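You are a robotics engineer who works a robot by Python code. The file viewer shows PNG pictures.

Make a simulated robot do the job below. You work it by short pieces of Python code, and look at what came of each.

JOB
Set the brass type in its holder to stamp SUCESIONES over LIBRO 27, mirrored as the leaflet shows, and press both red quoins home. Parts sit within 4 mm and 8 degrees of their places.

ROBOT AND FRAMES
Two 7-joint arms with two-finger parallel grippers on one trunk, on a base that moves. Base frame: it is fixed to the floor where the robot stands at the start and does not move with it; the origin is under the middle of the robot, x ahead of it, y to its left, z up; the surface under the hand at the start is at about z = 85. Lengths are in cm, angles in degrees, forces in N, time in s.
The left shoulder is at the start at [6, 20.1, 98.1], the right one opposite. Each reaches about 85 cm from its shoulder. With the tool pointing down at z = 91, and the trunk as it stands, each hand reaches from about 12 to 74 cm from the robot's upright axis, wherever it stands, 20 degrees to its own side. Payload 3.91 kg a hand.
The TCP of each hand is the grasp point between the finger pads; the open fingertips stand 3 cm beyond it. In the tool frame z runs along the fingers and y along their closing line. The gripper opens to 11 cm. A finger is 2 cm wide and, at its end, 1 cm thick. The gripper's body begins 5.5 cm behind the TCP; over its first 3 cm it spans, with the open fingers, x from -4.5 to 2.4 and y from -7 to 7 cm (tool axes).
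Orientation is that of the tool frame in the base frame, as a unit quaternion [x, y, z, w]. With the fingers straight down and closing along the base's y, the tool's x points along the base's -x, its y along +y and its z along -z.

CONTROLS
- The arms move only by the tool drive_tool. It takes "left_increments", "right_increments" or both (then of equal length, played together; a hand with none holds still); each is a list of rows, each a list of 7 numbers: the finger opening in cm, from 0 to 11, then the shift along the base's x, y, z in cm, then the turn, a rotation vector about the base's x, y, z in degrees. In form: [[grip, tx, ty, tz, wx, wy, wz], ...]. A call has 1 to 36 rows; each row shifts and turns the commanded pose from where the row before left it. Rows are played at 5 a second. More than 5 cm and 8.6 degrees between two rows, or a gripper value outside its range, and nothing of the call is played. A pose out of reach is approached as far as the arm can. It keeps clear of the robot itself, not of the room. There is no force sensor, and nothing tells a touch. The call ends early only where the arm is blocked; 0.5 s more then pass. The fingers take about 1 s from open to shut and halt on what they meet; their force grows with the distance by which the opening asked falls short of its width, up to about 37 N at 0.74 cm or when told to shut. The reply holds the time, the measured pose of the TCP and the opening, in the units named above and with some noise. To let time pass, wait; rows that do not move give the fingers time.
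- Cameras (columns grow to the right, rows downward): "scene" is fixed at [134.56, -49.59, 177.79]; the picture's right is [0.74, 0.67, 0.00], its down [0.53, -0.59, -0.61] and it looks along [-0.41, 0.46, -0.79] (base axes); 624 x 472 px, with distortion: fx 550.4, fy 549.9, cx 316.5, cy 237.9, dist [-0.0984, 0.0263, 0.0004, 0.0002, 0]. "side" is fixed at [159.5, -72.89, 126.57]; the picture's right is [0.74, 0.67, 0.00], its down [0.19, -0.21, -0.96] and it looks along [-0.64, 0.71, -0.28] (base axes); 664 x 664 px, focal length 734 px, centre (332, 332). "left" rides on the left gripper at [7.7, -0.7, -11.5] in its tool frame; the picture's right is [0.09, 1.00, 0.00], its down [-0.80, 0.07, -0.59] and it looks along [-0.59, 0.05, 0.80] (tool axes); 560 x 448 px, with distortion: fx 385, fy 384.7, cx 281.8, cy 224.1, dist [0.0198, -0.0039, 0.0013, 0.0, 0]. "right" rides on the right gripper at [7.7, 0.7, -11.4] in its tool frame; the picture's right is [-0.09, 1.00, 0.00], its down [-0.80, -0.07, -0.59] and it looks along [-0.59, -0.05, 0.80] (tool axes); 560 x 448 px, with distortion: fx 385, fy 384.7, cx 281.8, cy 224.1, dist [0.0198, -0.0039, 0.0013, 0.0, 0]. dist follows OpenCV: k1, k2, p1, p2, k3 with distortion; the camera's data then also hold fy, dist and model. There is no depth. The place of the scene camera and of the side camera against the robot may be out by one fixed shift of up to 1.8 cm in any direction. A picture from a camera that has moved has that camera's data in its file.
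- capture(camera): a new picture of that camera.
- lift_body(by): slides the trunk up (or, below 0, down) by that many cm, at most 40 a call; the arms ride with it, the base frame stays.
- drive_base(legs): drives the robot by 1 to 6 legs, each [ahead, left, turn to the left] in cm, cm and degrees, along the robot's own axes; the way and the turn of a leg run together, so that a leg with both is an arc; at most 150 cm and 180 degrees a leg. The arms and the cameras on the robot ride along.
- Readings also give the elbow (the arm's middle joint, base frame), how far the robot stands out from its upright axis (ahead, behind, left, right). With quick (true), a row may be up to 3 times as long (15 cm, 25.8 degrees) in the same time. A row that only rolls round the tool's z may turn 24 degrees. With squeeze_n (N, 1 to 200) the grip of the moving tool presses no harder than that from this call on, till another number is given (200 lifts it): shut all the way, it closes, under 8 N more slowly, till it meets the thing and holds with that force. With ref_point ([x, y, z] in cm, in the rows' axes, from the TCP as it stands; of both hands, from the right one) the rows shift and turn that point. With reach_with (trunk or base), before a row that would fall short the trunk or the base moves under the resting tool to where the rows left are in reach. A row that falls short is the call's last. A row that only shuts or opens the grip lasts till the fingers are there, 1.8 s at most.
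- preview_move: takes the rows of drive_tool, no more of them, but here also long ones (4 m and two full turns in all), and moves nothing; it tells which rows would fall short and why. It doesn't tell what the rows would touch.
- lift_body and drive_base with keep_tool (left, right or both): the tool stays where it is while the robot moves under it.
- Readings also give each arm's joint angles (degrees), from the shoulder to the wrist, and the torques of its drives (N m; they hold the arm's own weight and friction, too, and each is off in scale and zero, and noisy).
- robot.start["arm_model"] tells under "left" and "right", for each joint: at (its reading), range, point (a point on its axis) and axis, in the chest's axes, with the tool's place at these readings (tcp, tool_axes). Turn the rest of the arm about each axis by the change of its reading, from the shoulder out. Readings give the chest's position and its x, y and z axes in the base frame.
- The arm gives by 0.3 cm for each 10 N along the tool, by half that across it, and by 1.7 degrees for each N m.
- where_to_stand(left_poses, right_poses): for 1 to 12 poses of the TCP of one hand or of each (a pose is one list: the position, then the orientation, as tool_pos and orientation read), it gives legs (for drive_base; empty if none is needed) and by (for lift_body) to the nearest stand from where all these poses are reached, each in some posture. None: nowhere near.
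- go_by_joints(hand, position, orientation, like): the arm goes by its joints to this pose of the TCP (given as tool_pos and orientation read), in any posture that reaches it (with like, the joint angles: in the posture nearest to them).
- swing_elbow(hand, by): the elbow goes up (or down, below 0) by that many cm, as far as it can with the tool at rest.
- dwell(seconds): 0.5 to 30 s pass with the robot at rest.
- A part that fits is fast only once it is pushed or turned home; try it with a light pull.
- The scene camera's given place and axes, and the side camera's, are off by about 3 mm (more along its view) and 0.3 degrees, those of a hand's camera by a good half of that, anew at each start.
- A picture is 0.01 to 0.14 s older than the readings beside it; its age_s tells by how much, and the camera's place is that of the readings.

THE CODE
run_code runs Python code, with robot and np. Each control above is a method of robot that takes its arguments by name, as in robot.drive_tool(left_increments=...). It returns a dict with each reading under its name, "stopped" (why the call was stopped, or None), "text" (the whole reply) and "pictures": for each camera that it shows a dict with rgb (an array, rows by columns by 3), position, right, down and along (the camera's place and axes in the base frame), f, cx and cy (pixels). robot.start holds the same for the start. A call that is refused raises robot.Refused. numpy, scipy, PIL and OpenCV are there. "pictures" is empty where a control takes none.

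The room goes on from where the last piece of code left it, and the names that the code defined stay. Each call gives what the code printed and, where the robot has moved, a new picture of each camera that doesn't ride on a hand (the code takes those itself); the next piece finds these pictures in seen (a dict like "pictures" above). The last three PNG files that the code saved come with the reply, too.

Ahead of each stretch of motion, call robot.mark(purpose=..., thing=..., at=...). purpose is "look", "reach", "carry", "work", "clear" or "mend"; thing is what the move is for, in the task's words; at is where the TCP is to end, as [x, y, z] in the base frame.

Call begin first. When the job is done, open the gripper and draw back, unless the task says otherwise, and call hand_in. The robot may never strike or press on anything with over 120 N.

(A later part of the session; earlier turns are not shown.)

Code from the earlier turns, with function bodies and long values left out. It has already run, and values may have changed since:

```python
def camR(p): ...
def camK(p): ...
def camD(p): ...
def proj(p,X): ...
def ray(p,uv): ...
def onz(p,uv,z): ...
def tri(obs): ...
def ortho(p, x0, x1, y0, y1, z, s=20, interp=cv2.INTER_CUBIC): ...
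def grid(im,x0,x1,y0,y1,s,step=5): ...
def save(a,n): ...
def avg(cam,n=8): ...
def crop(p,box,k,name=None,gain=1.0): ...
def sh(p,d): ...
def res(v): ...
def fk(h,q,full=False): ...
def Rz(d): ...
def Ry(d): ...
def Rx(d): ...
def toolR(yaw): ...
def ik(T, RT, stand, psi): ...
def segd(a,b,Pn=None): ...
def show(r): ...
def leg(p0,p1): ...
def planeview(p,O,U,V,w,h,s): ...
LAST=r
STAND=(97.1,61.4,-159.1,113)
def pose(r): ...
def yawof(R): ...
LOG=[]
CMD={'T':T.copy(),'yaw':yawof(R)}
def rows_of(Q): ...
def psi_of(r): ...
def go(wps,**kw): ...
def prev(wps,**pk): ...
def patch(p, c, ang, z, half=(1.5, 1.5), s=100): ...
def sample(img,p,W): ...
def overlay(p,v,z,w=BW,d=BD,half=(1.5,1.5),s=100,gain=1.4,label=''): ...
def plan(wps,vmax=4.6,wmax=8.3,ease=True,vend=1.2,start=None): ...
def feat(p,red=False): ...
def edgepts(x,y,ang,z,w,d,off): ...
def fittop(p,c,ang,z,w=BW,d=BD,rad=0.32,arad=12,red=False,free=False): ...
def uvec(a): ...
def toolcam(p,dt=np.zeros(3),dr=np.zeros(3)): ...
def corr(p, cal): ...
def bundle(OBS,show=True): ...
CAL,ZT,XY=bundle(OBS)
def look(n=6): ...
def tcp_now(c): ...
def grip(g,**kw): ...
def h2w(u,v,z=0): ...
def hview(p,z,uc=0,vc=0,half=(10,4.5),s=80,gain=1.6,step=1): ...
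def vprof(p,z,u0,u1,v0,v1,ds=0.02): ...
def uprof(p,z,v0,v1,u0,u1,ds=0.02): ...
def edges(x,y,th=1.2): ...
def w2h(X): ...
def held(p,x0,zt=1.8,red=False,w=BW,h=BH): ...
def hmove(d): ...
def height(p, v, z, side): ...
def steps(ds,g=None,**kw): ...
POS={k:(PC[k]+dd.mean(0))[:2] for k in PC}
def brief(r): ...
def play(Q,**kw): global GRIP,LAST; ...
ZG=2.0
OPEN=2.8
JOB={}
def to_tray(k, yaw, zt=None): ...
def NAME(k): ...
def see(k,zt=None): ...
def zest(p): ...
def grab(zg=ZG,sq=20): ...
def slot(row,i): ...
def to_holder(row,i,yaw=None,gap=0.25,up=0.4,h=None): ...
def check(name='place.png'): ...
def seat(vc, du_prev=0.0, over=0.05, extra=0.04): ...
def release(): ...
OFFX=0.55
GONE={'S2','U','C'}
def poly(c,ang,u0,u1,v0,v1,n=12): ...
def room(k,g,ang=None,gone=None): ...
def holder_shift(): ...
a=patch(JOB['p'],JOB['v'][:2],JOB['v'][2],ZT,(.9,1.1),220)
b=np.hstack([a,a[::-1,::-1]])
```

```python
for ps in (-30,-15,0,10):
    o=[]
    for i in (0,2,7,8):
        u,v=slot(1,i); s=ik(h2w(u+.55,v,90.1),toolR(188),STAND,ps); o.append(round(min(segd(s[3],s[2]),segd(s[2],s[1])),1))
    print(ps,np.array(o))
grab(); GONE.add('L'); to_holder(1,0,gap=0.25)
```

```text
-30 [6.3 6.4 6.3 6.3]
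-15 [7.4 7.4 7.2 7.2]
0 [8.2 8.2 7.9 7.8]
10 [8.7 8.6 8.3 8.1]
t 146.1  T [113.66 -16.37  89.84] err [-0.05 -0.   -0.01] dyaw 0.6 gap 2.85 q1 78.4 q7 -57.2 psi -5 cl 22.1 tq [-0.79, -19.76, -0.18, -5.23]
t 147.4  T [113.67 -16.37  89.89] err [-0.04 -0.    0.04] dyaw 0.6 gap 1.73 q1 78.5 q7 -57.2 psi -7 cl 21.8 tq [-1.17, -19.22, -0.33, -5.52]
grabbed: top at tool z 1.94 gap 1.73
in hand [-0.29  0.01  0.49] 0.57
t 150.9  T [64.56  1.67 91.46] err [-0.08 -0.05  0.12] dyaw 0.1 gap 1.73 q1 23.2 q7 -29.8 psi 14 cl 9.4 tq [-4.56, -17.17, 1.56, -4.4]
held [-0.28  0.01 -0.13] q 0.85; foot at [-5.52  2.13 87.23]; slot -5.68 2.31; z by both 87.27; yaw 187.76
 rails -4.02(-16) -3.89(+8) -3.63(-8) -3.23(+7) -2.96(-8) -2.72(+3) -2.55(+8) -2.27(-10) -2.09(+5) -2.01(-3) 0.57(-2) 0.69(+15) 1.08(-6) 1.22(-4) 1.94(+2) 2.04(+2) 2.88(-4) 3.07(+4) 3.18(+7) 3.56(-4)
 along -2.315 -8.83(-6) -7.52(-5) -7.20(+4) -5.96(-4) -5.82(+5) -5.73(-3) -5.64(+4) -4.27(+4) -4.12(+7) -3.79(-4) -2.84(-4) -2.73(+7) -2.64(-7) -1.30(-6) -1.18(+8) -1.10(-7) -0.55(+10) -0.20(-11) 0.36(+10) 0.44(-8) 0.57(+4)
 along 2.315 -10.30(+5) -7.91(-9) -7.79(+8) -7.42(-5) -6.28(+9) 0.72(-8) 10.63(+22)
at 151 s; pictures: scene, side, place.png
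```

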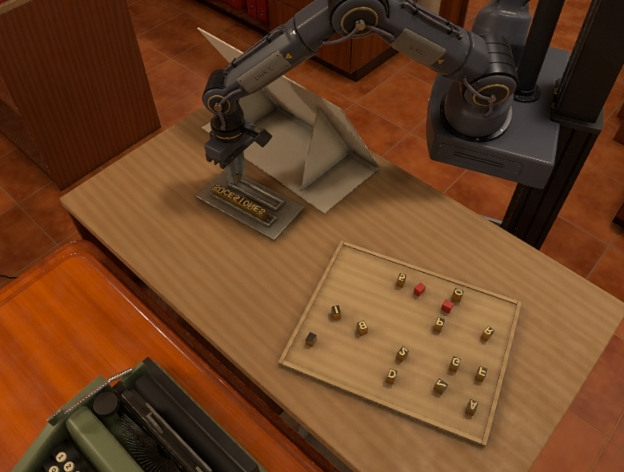

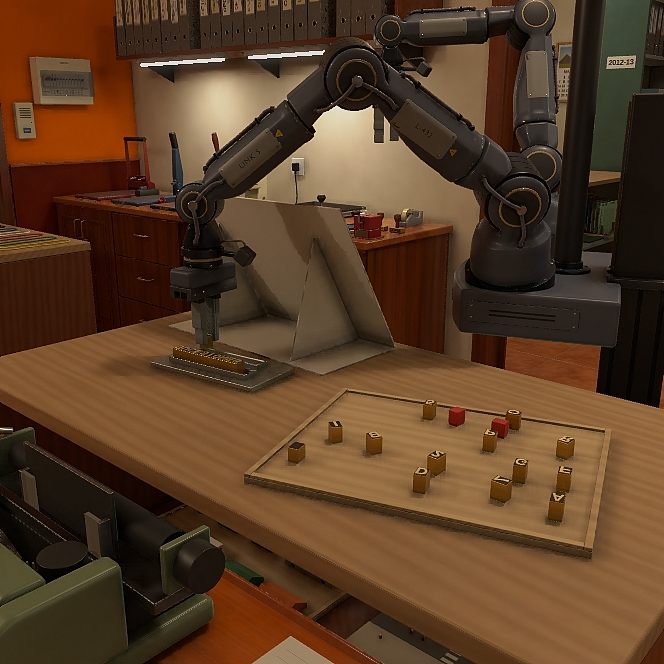

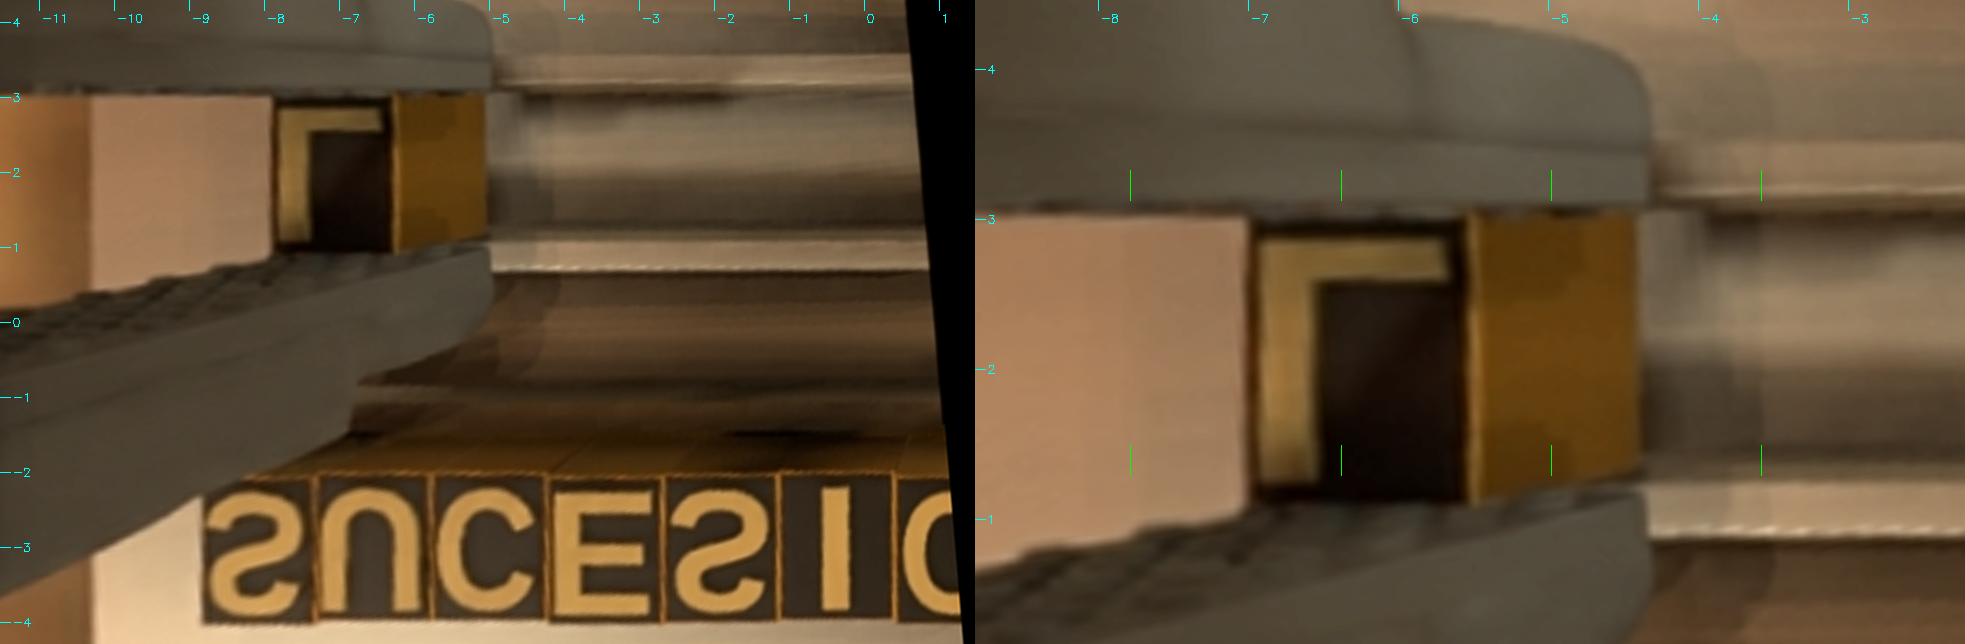

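```python
seat(2.125,du_prev=-0.06,over=0.12,extra=0.04); release(); to_tray('I2',232)
BIAS=np.mean([pose(r)[0] for r in LOG[-1:]],0)*0+np.array([0.05,-0.05,0.08])
def grab(zg=ZG,sq=20):
    k,p,v,zt=JOB['k'],JOB['p'],JOB['v'],JOB['zt']
    assert JOB['f']>0.3 and np.linalg.norm(v[:2]-POS[k])<0.55
    yaw=v[2]+180*round((CMD['yaw']-v[2])/180)
    tgt=np.r_[v[:2],zt+zg]+OFFX*uvec(v[2]); d=tgt-(0.45*np.r_[p['T'][:2],zest(p)]+0.55*(CMD['T']+BIAS))
    e=CMD['T']+d
    go([(np.r_[e[:2],CMD['T'][2]+0.45*d[2]],yaw,OPEN),(e,yaw,OPEN)],vend=0.8); z0=LAST['left_tool_pos'][2]
    r=grip(0.0,squeeze_n=sq); g=look(4)
    zz=np.mean([z0,r['left_tool_pos'][2],g['T'][2]]); JOB['ztool']=0.75*(zz-zt)+0.25*zg; JOB['g']=g
    JOB['sx']=1 if np.cos(np.radians(yaw-v[2]))>0 else -1
    print('grabbed: top at tool z',round(JOB['ztool'],2),'gap',r['left_finger_gap'])
    assert 1.55<r['left_finger_gap']<1.9
    tc=toolcam(g,CAL[:3],CAL[3:]); hv,f=fittop(tc,(JOB['sx']*OFFX,0.0),0,JOB['ztool'],rad=.256,arad=0,red=k[0]=='Q'); JOB['hv']=hv; print('in hand',hv,round(f,2))
```

```text
seat: dv -0.00 gap 0.22 dz 1.34
t 152.5  T [64.35  1.65 90.12] err [ 0.04 -0.02  0.12] dyaw 0.1 gap 1.73 q1 23.2 q7 -29.5 psi 14 cl 8.8 tq [-5.62, -15.45, 2.64, -4.25]
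held [-0.28  0.01 -0.13] q 0.81; foot at [-5.63  2.23 86.09]; slot -5.68 2.31; z by both 86.03; yaw 187.67
 rails -4.06(-18) -3.93(+10) -3.66(-11) -3.26(+8) -2.99(-9) -2.57(+10) -2.29(-11) -2.11(+5) -2.02(-3) 0.62(-2) 0.74(+16) 0.84(-2) 1.13(-6) 1.28(-4) 2.95(-2) 3.14(+5) 3.25(+6) 3.63(-3)
 along -2.315 -8.87(-7) -7.54(-4) -7.38(+3) -7.22(+3) -5.96(-4) -5.82(+6) -5.73(-4) -5.63(+4) -4.25(+6) -4.10(+7) -3.77(-4) -2.80(-4) -2.68(+6) -2.60(-6) -1.25(-6) -1.12(+8) -1.04(-8) -0.48(+11) -0.13(-11) 0.45(+10) 0.53(-9) 0.66(+4)
 along 2.315 -11.53(+8) -10.23(+5) -7.28(-9) -7.17(+9) -6.82(-7) -5.77(+9) -5.67(-3) 0.74(-8) 9.95(+22)
t 153.5  T [64.3   1.68 90.18] err [-0.01  0.01  0.18] dyaw -0.0 gap 2.81 q1 23.4 q7 -29.7 psi 13 cl 9.0 tq [-4.21, -17.17, 1.72, -4.47]
 released; tops -6.51(-5) -5.16(+7) -5.06(-6)
t 156.3  T [103.38  -8.45  93.49] err [-0.09  0.07  0.19] dyaw -0.0 gap 2.81 q1 63.9 q7 -44.8 psi -2 cl 23.5 tq [-0.8, -16.1, 0.25, -4.67]
see I2 [103.14  -8.97  55.34] q 0.69 moved [ 0.01 -0.02] dang 3.3
at 156 s; pictures: scene, side, seated.png, released.png, pick.png
```

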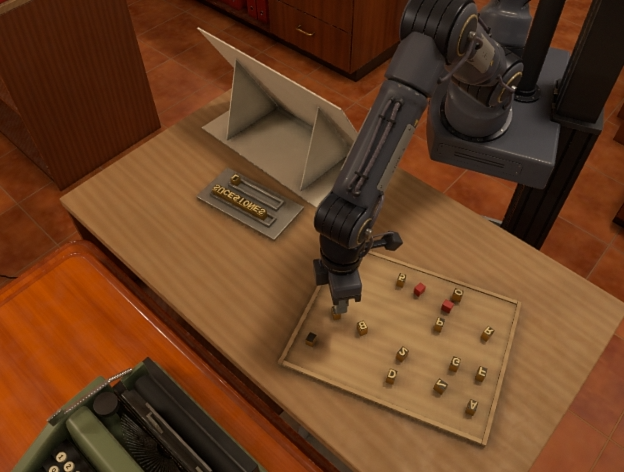

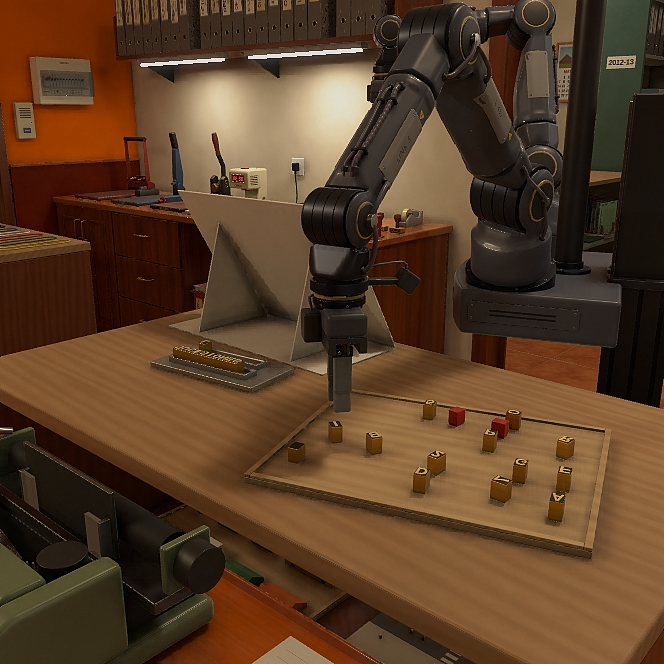

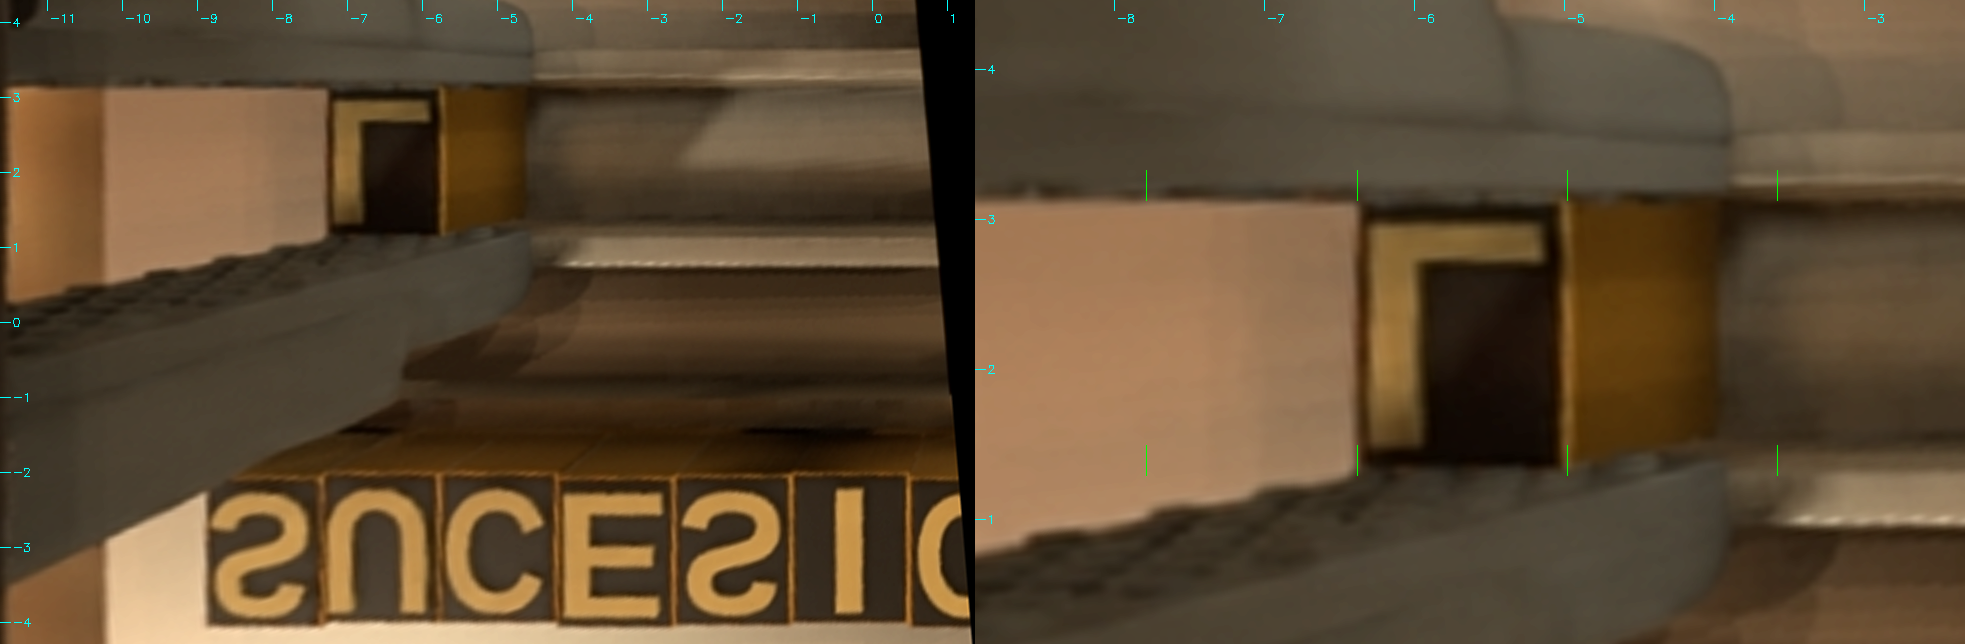

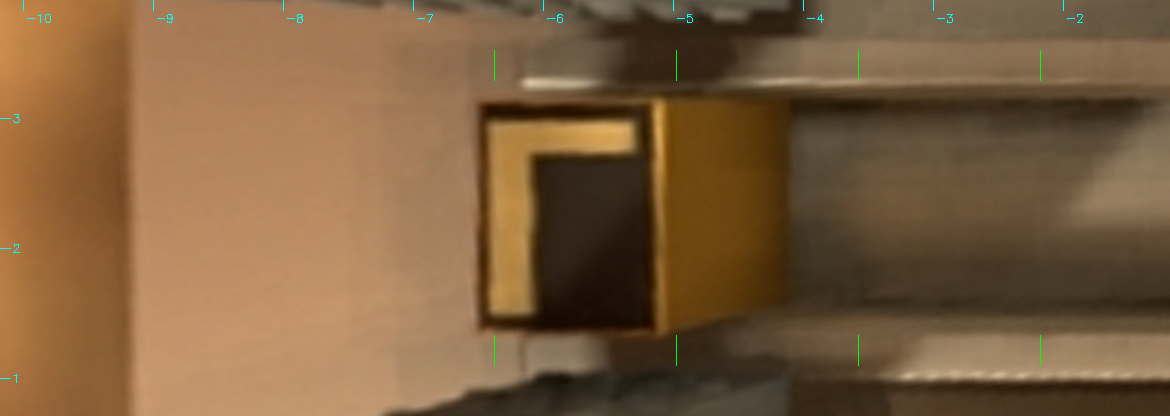

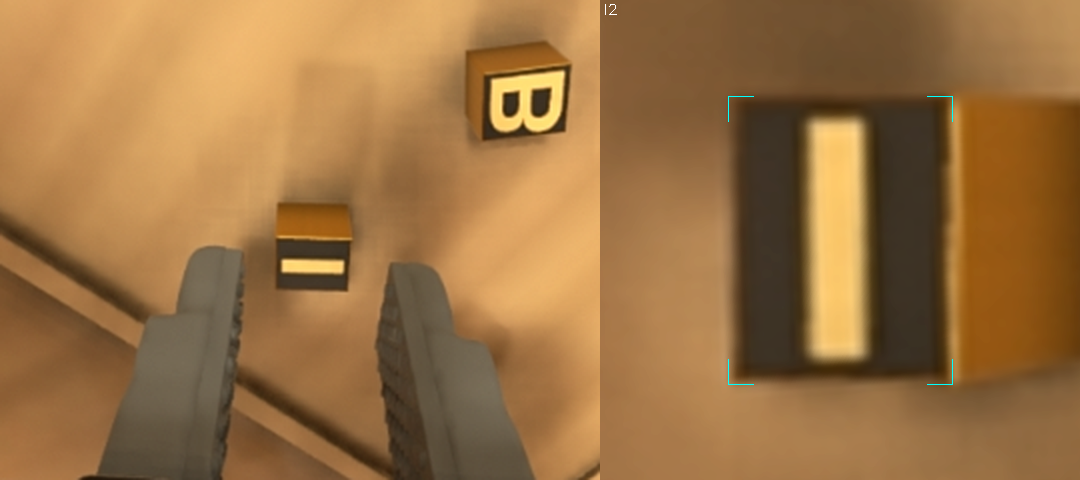

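```python
grab(); GONE.add('I2'); to_holder(1,1,gap=0.27)
```

```text
t 157.2  T [103.47  -8.56  89.93] err [-0.01 -0.06  0.12] dyaw 0.2 gap 2.81 q1 64.6 q7 -42.4 psi -2 cl 22.5 tq [-1.09, -17.0, 0.4, -3.93]
t 158.5  T [103.45  -8.57  89.93] err [-0.03 -0.07  0.12] dyaw 0.2 gap 1.7 q1 64.6 q7 -42.4 psi -2 cl 22.4 tq [-1.58, -16.28, -0.05, -4.52]
grabbed: top at tool z 1.99 gap 1.7
in hand [-0.54  0.01  0.4 ] 0.67
t 161.4  T [66.31  1.74 91.47] err [ 0.01 -0.2   0.08] dyaw -0.0 gap 1.7 q1 24.0 q7 -31.2 psi 13 cl 9.5 tq [-4.38, -16.55, 1.84, -4.45]
held [-0.52  0.    0.18] q 0.69; foot at [-4.04  2.25 87.27]; slot -4.28 2.31; z by both 87.27; yaw 187.69
 rails -3.78(-15) -3.64(+4) -3.40(-2) -3.24(-3) -2.99(+3) -2.33(+2) -2.06(-4) -1.88(+3) -1.79(-5) -1.26(+3) 0.75(-2) 0.87(+15) 1.26(-7) 1.40(-4) 2.12(+2) 2.22(+2) 2.96(-3) 3.09(-3) 3.25(+5) 3.35(+5) 3.73(-3)
 along -2.315 -7.40(+4) -7.10(-4) -6.47(+4) -6.15(-6) -6.00(+5) -5.83(+4) -5.56(-4) -4.46(+6) -4.31(+6) -3.99(-4) -3.04(-3) -2.93(+6) -2.84(-6) -1.51(-5) -1.38(+9) -1.30(-8) -0.76(+11) -0.41(-12) 0.16(+9) 0.24(-8) 0.34(+6) 0.62(-5) 1.30(+5) 1.59(-6) 1.70(+10) 1.78(-9) 1.87(+13) 2.16(-14) 2.87(+6)
 along 2.315 -10.88(+9) -7.48(-7) -7.37(+8) -7.04(-9) -5.95(+8) -5.56(-8) -4.89(+9) -4.79(-4) 2.43(-7)
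at 161 s; pictures: scene, side, place.png
```

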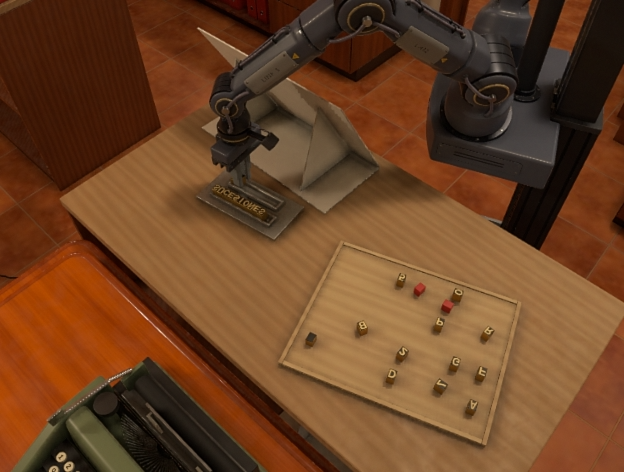

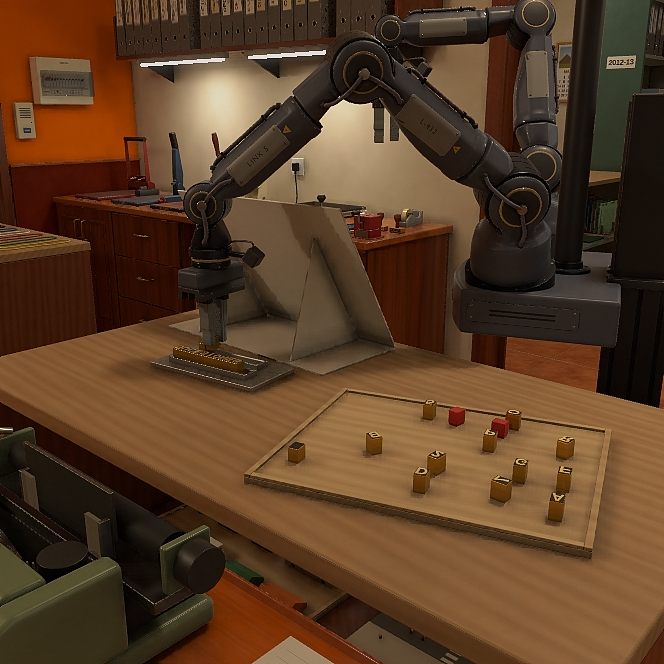

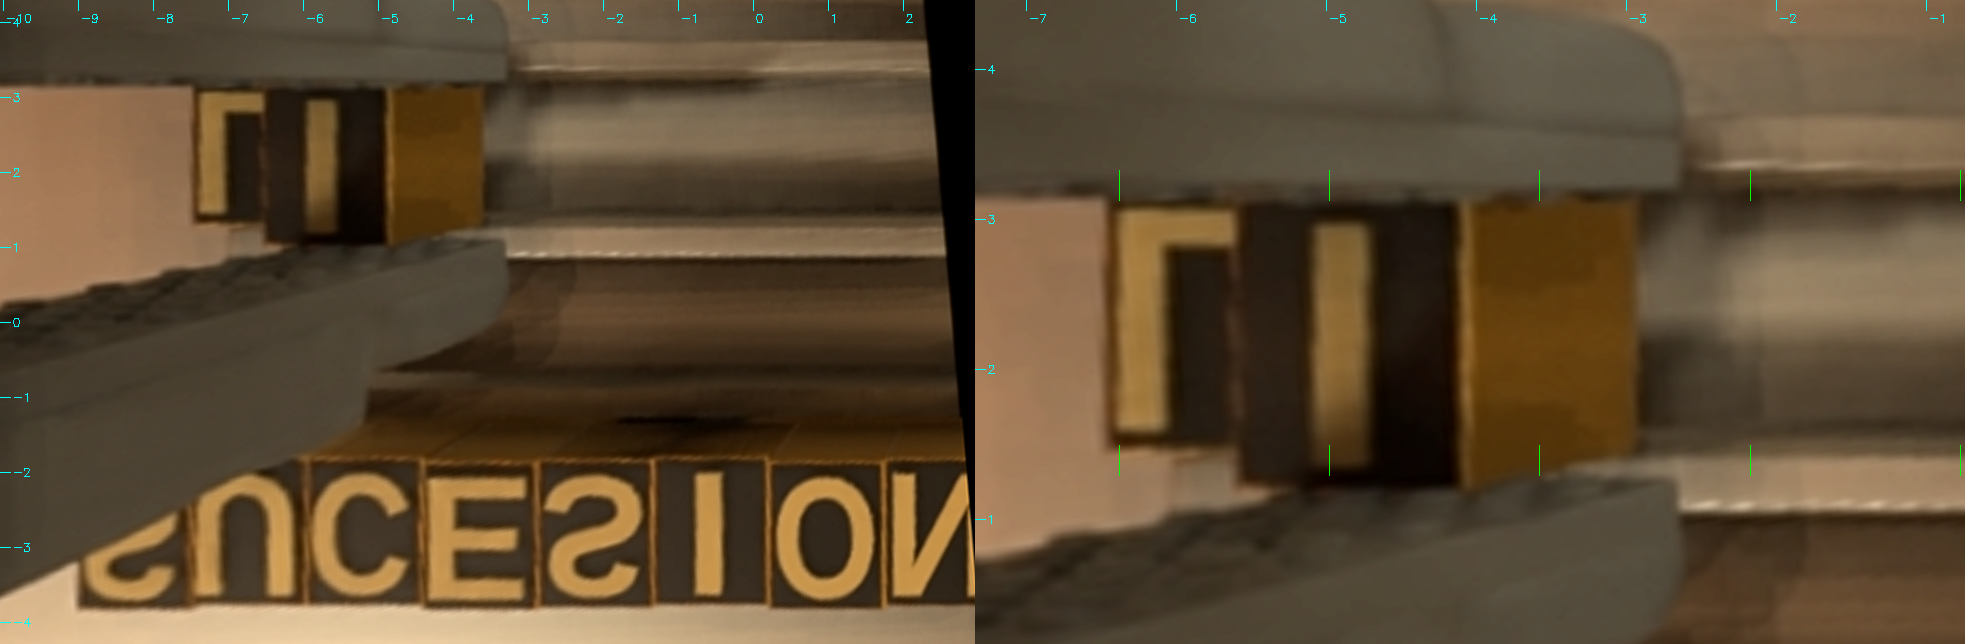

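```python
seat(2.30,du_prev=-0.10,over=0.18,extra=0.05); release(); to_tray('B',244)
```

```text
seat: dv 0.05 gap 0.34 dz 1.35
t 162.8  T [65.93  1.8  90.12] err [ 0.15 -0.12  0.08] dyaw 0.1 gap 1.7 q1 23.9 q7 -30.6 psi 13 cl 8.8 tq [-5.87, -15.51, 2.68, -4.57]
held [-0.52  0.    0.13] q 0.77; foot at [-4.25  2.26 85.97]; slot -4.28 2.31; z by both 85.95; yaw 187.92
 rails -3.95(-17) -3.81(+7) -3.57(-4) -3.40(-4) -3.17(+3) -2.90(-3) -2.48(+5) -2.21(-7) -2.02(+4) -1.94(-5) 0.79(+16) 0.89(-3) 1.18(-5) 1.33(-3) 2.97(-2) 3.18(+4) 3.28(+5) 3.66(-2)
 along -2.315 -7.66(-4) -7.33(+3) -6.09(-4) -5.93(+3) -5.76(+3) -4.38(+5) -4.23(+6) -3.92(-5) -2.95(-3) -2.82(+6) -2.74(-5) -1.73(+3) -1.41(-6) -1.27(+8) -1.18(-7) -0.64(+10) -0.29(-10) 0.29(+9) 0.37(-8) 0.49(+4) 0.77(-3) 1.72(-5) 1.85(+10) 1.93(-8) 2.02(+11) 2.31(-12)
 along 2.315 -9.85(+9) -7.43(-6) -7.33(+8) -6.99(-8) -5.94(+7) -5.84(-7) -5.34(+9) -4.98(-8) -4.37(+9) -4.27(-4) 2.37(-7) 11.53(+22)
t 163.8  T [65.75  1.82 90.26] err [-0.03 -0.1   0.22] dyaw -0.0 gap 2.84 q1 23.8 q7 -30.6 psi 12 cl 8.9 tq [-4.49, -16.57, 1.63, -4.33]
 released; tops -6.42(-8) -5.09(+6) -4.99(-5) -3.68(+7) -3.58(-4)
t 166.9  T [108.73  -8.55  93.37] err [0.05 0.16 0.07] dyaw 0.2 gap 2.84 q1 68.7 q7 -42.1 psi -5 cl 24.5 tq [-1.05, -16.06, -0.16, -4.69]
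see B [108.9   -8.25 243.21] q 0.76 moved [-0.02 -0.04] dang -0.8
at 167 s; pictures: scene, side, seated.png, released.png, pick.png
```

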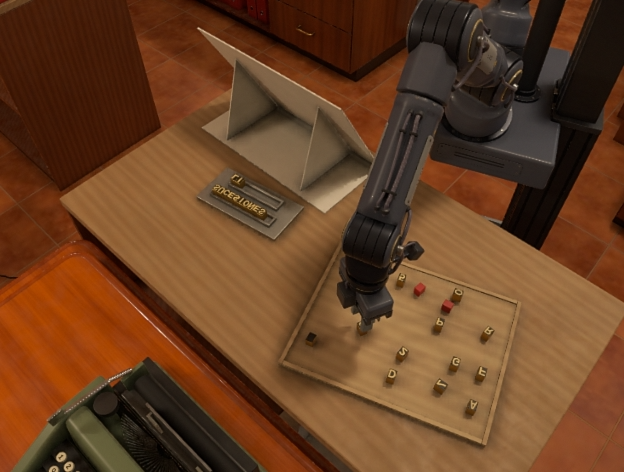

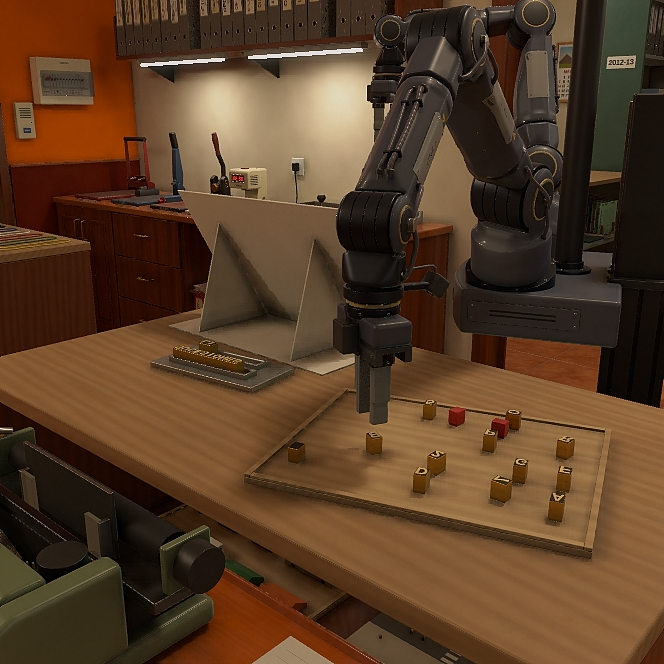

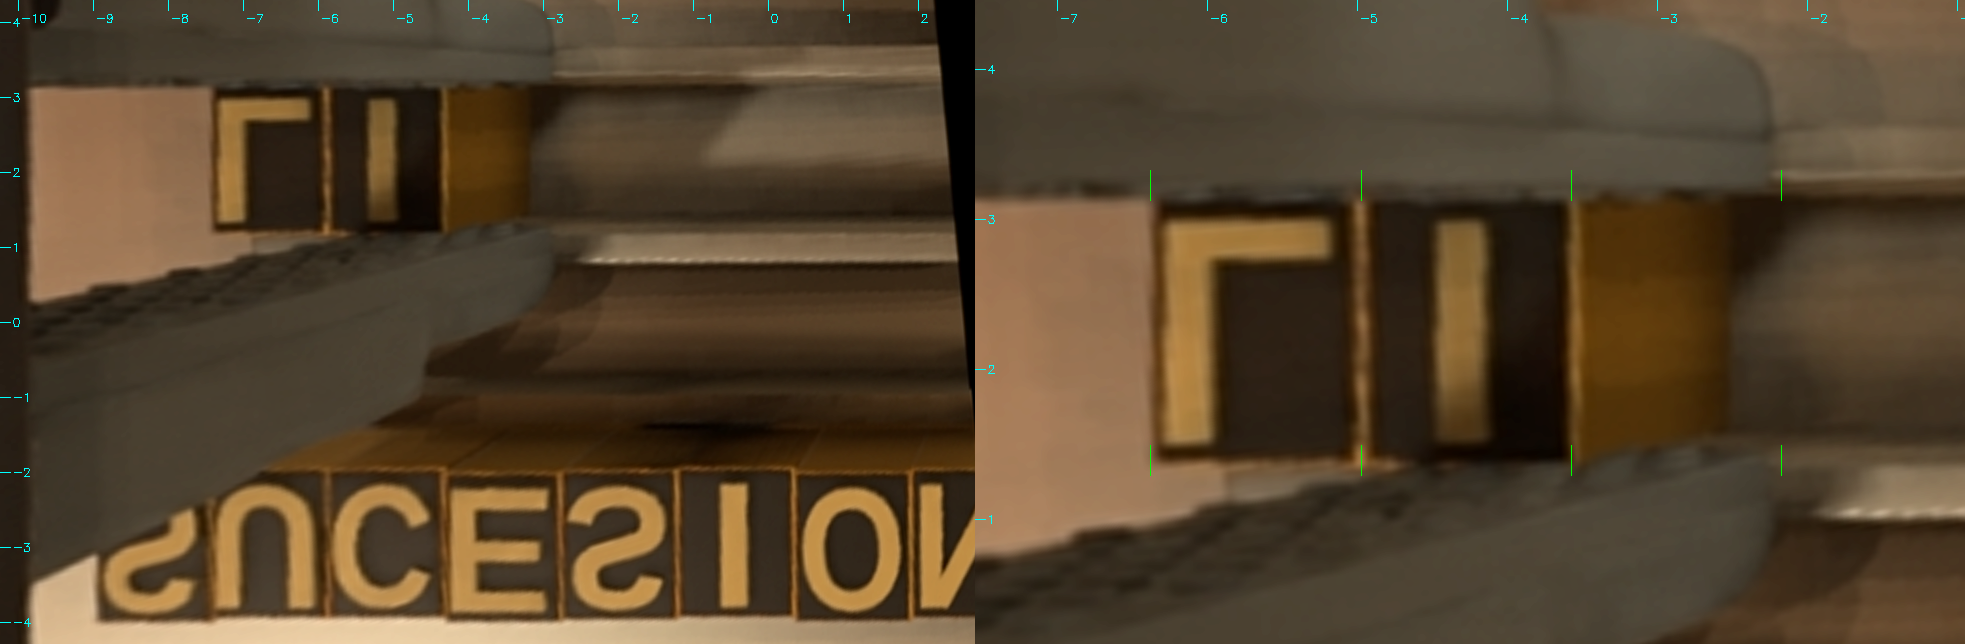

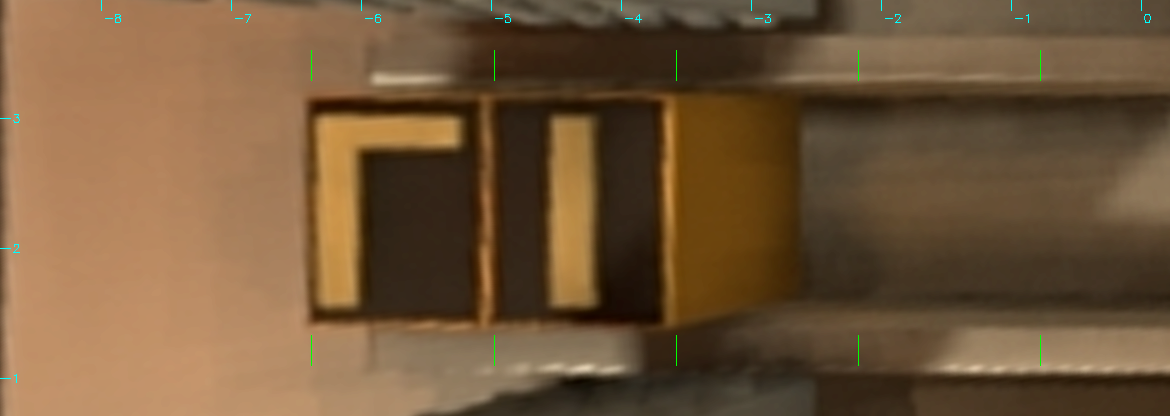

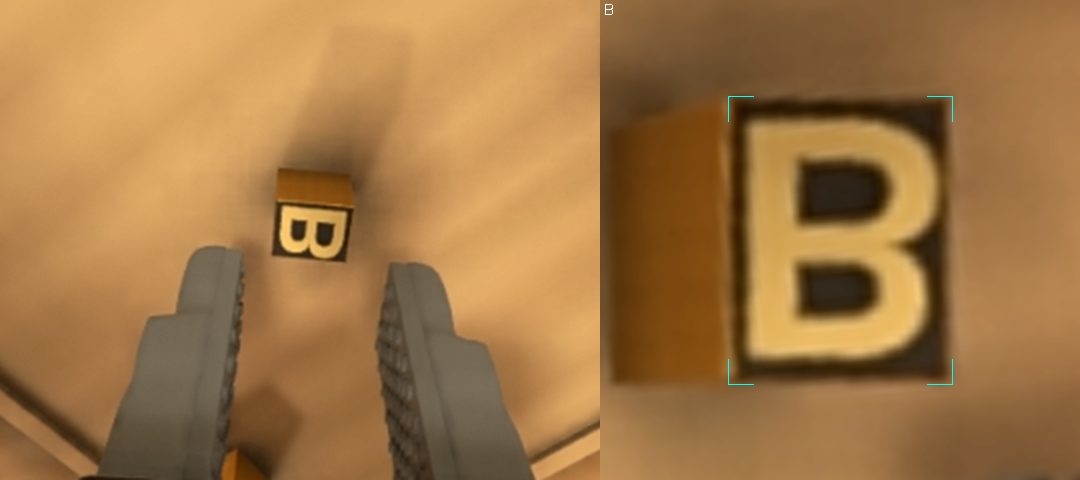

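```python
grab(); GONE.add('B'); to_holder(1,2,gap=0.27)
```

```text
t 167.8  T [108.44  -8.65  90.15] err [-0.16  0.09  0.28] dyaw 0.2 gap 2.84 q1 69.5 q7 -42.9 psi -7 cl 23.2 tq [-1.03, -17.14, -0.07, -4.25]
t 168.9  T [108.55  -8.82  89.96] err [-0.05 -0.08  0.09] dyaw 0.4 gap 1.7 q1 69.7 q7 -43.1 psi -6 cl 23.4 tq [-0.53, -16.99, -0.16, -4.49]
grabbed: top at tool z 2.03 gap 1.7
in hand [ 0.53  0.01 -0.02] 0.73
t 173.1  T [67.56  2.1  91.32] err [-0.12 -0.03 -0.11] dyaw 0.1 gap 1.7 q1 3.0 q7 122.6 psi -14 cl 8.1 tq [-4.44, -15.23, -1.25, -4.25]
held [0.54 0.01 1.09] q 0.77; foot at [-2.69  2.3  87.03]; slot -2.88 2.31; z by both 87.06; yaw 7.83
 rails -3.85(+3) -3.75(-8) -3.62(+5) -2.05(-5) -1.84(+6) -1.75(-3) -0.39(+2) 0.19(-2) 0.76(+7) 0.90(-4) 1.12(-2) 1.35(-2) 2.82(+7) 3.10(-7) 3.23(+4) 3.30(-3)
 along -2.315 -7.74(+5) -7.67(-7) -6.63(+4) -6.32(-6) -6.22(+8) -6.14(-8) -6.03(+7) -5.70(-7) -5.07(+6) -4.76(-7) -4.67(+6) -4.60(-7) -4.47(+6) -4.16(-6) -3.14(+5) -3.06(-5) -2.94(+10) -2.58(-5) -1.60(+4) -1.51(-6) -0.14(-4) -0.05(+3) 0.04(-5) 0.63(+13) 0.99(-13) 1.47(+6) 1.57(-6) 1.73(+7) 2.04(-5) 2.69(+5) 2.96(-6) 3.10(-5) 3.26(+13) 3.56(-14) 3.76(+3) 3.88(+4) 4.27(+4) 4.58(-12) 4.79(+8) 4.99(-9)
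 along 2.315 -8.14(+7) -6.96(+7) -6.85(-7) -6.14(-7) -5.99(+14) -5.63(-15) -4.68(+7) -4.59(-6) -4.03(+12) -3.65(-14) -3.12(+4) -2.20(-6) -2.08(+9) -1.69(-7) -1.07(+3) -0.74(-3) -0.58(+16) 4.98(-11)
at 173 s; pictures: scene, side, place.png
```

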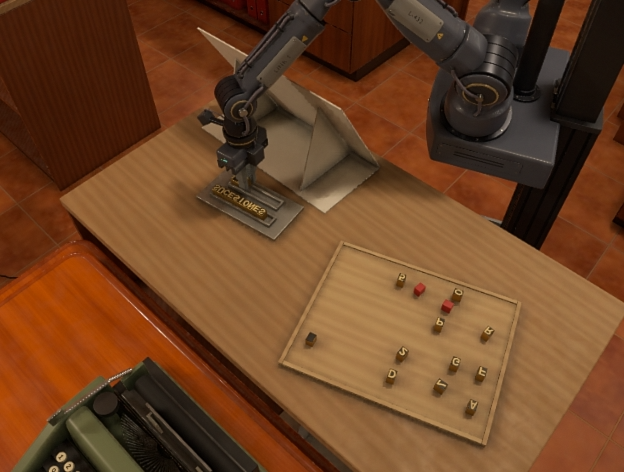

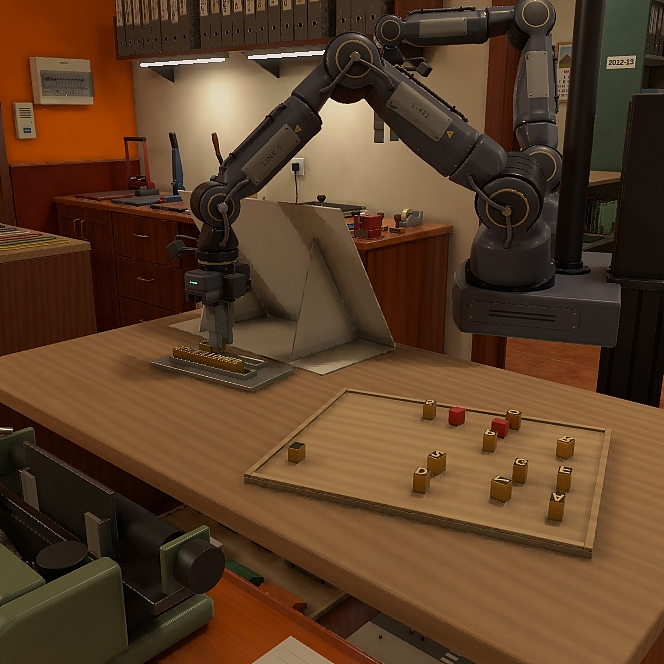

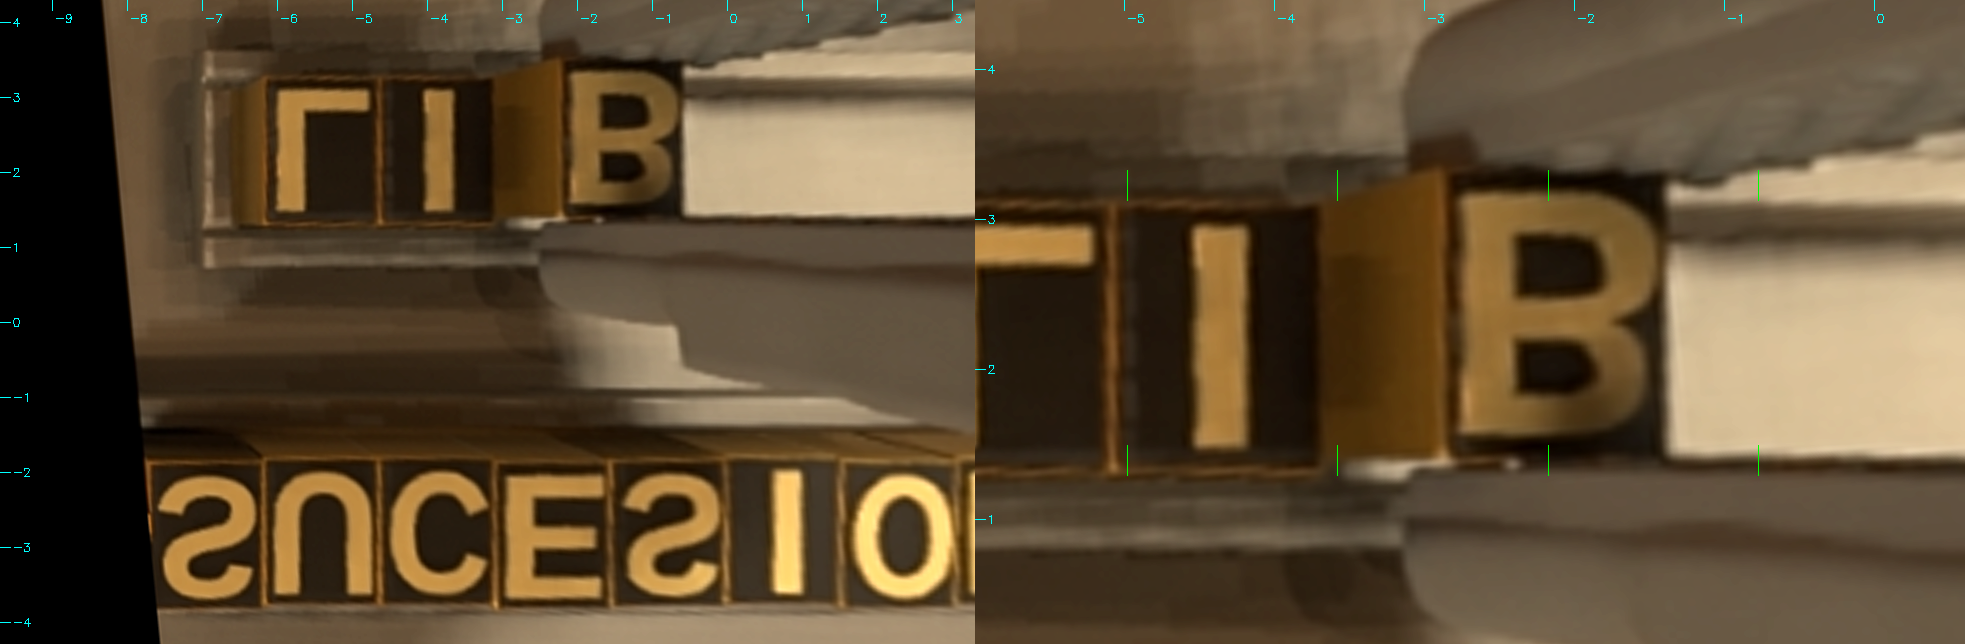

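```python
seat(2.19,du_prev=-0.10,over=0.2,extra=0.12); release()
POS['R']=POS['R']+[-0.2,0.15]
to_tray('R',358)
```

```text
seat: dv -0.11 gap 0.28 dz 1.21
t 174.7  T [67.38  1.89 90.29] err [ 0.16 -0.06  0.07] dyaw 0.1 gap 1.7 q1 4.0 q7 122.5 psi -16 cl 7.6 tq [-6.0, -15.14, -0.94, -5.57]
held [0.54 0.01 0.89] q 0.71; foot at [-2.92  2.32 85.96]; slot -2.88 2.31; z by both 86.01; yaw 7.88
 rails -3.71(+4) -3.62(-9) -3.49(+5) -2.15(+4) -1.87(-7) -1.70(+6) -1.61(-2) -0.27(+2) 0.38(-2) 0.92(+8) 1.05(-5) 1.38(-3) 1.45(+5) 1.52(-4) 3.01(+11) 3.30(-12) 3.42(+4) 3.50(-4) 4.22(+2)
 along -2.315 -8.10(+4) -7.69(+4) -7.62(-10) -7.41(+3) -6.56(+3) -6.24(-7) -6.14(+10) -6.06(-10) -5.95(+9) -5.62(-9) -5.00(+8) -4.66(-9) -4.58(+7) -4.51(-9) -4.38(+7) -4.06(-7) -3.04(+8) -2.95(-8) -2.84(+11) -2.47(-6) -1.62(-3) -1.48(+4) -1.40(-6) -1.16(+3) -0.02(-4) 0.07(+5) 0.16(-8) 0.78(+16) 1.14(-15) 1.61(+6) 1.71(-6) 1.88(+9) 2.19(-8) 2.86(+7) 3.11(-6) 3.25(-8) 3.42(+14) 3.74(-14)
 along 2.315 -8.49(+7) -6.95(+6) -6.84(-8) -6.07(-7) -5.93(+15) -5.56(-18) -4.60(+6) -4.52(-5) -3.93(+13) -3.56(-15) -3.04(+6) -2.94(-4) -2.82(+10) -2.47(-8) -1.90(+4) -1.58(-3) -1.43(+15) 3.77(-13)
t 175.5  T [67.13  1.87 90.11] err [-0.09 -0.08 -0.11] dyaw 0.1 gap 2.81 q1 3.8 q7 122.8 psi -15 cl 7.5 tq [-4.94, -15.24, -1.16, -4.03]
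 released; tops -5.01(+6) -4.93(-6) -4.80(-2) -4.40(+2) -4.05(-3) -3.60(+8) -3.51(-6) -2.16(+6)
t 179.5  T [127.29   6.53  93.28] err [-0.08  0.06 -0.02] dyaw 0.3 gap 2.81 q1 82.2 q7 20.9 psi -27 cl 26.2 tq [0.68, -14.92, -2.57, -3.24]
see R [126.74   6.27  -3.13] q 0.74 moved [-0.08 -0.22] dang -1.1
at 179 s; pictures: scene, side, seated.png, released.png, pick.png
```

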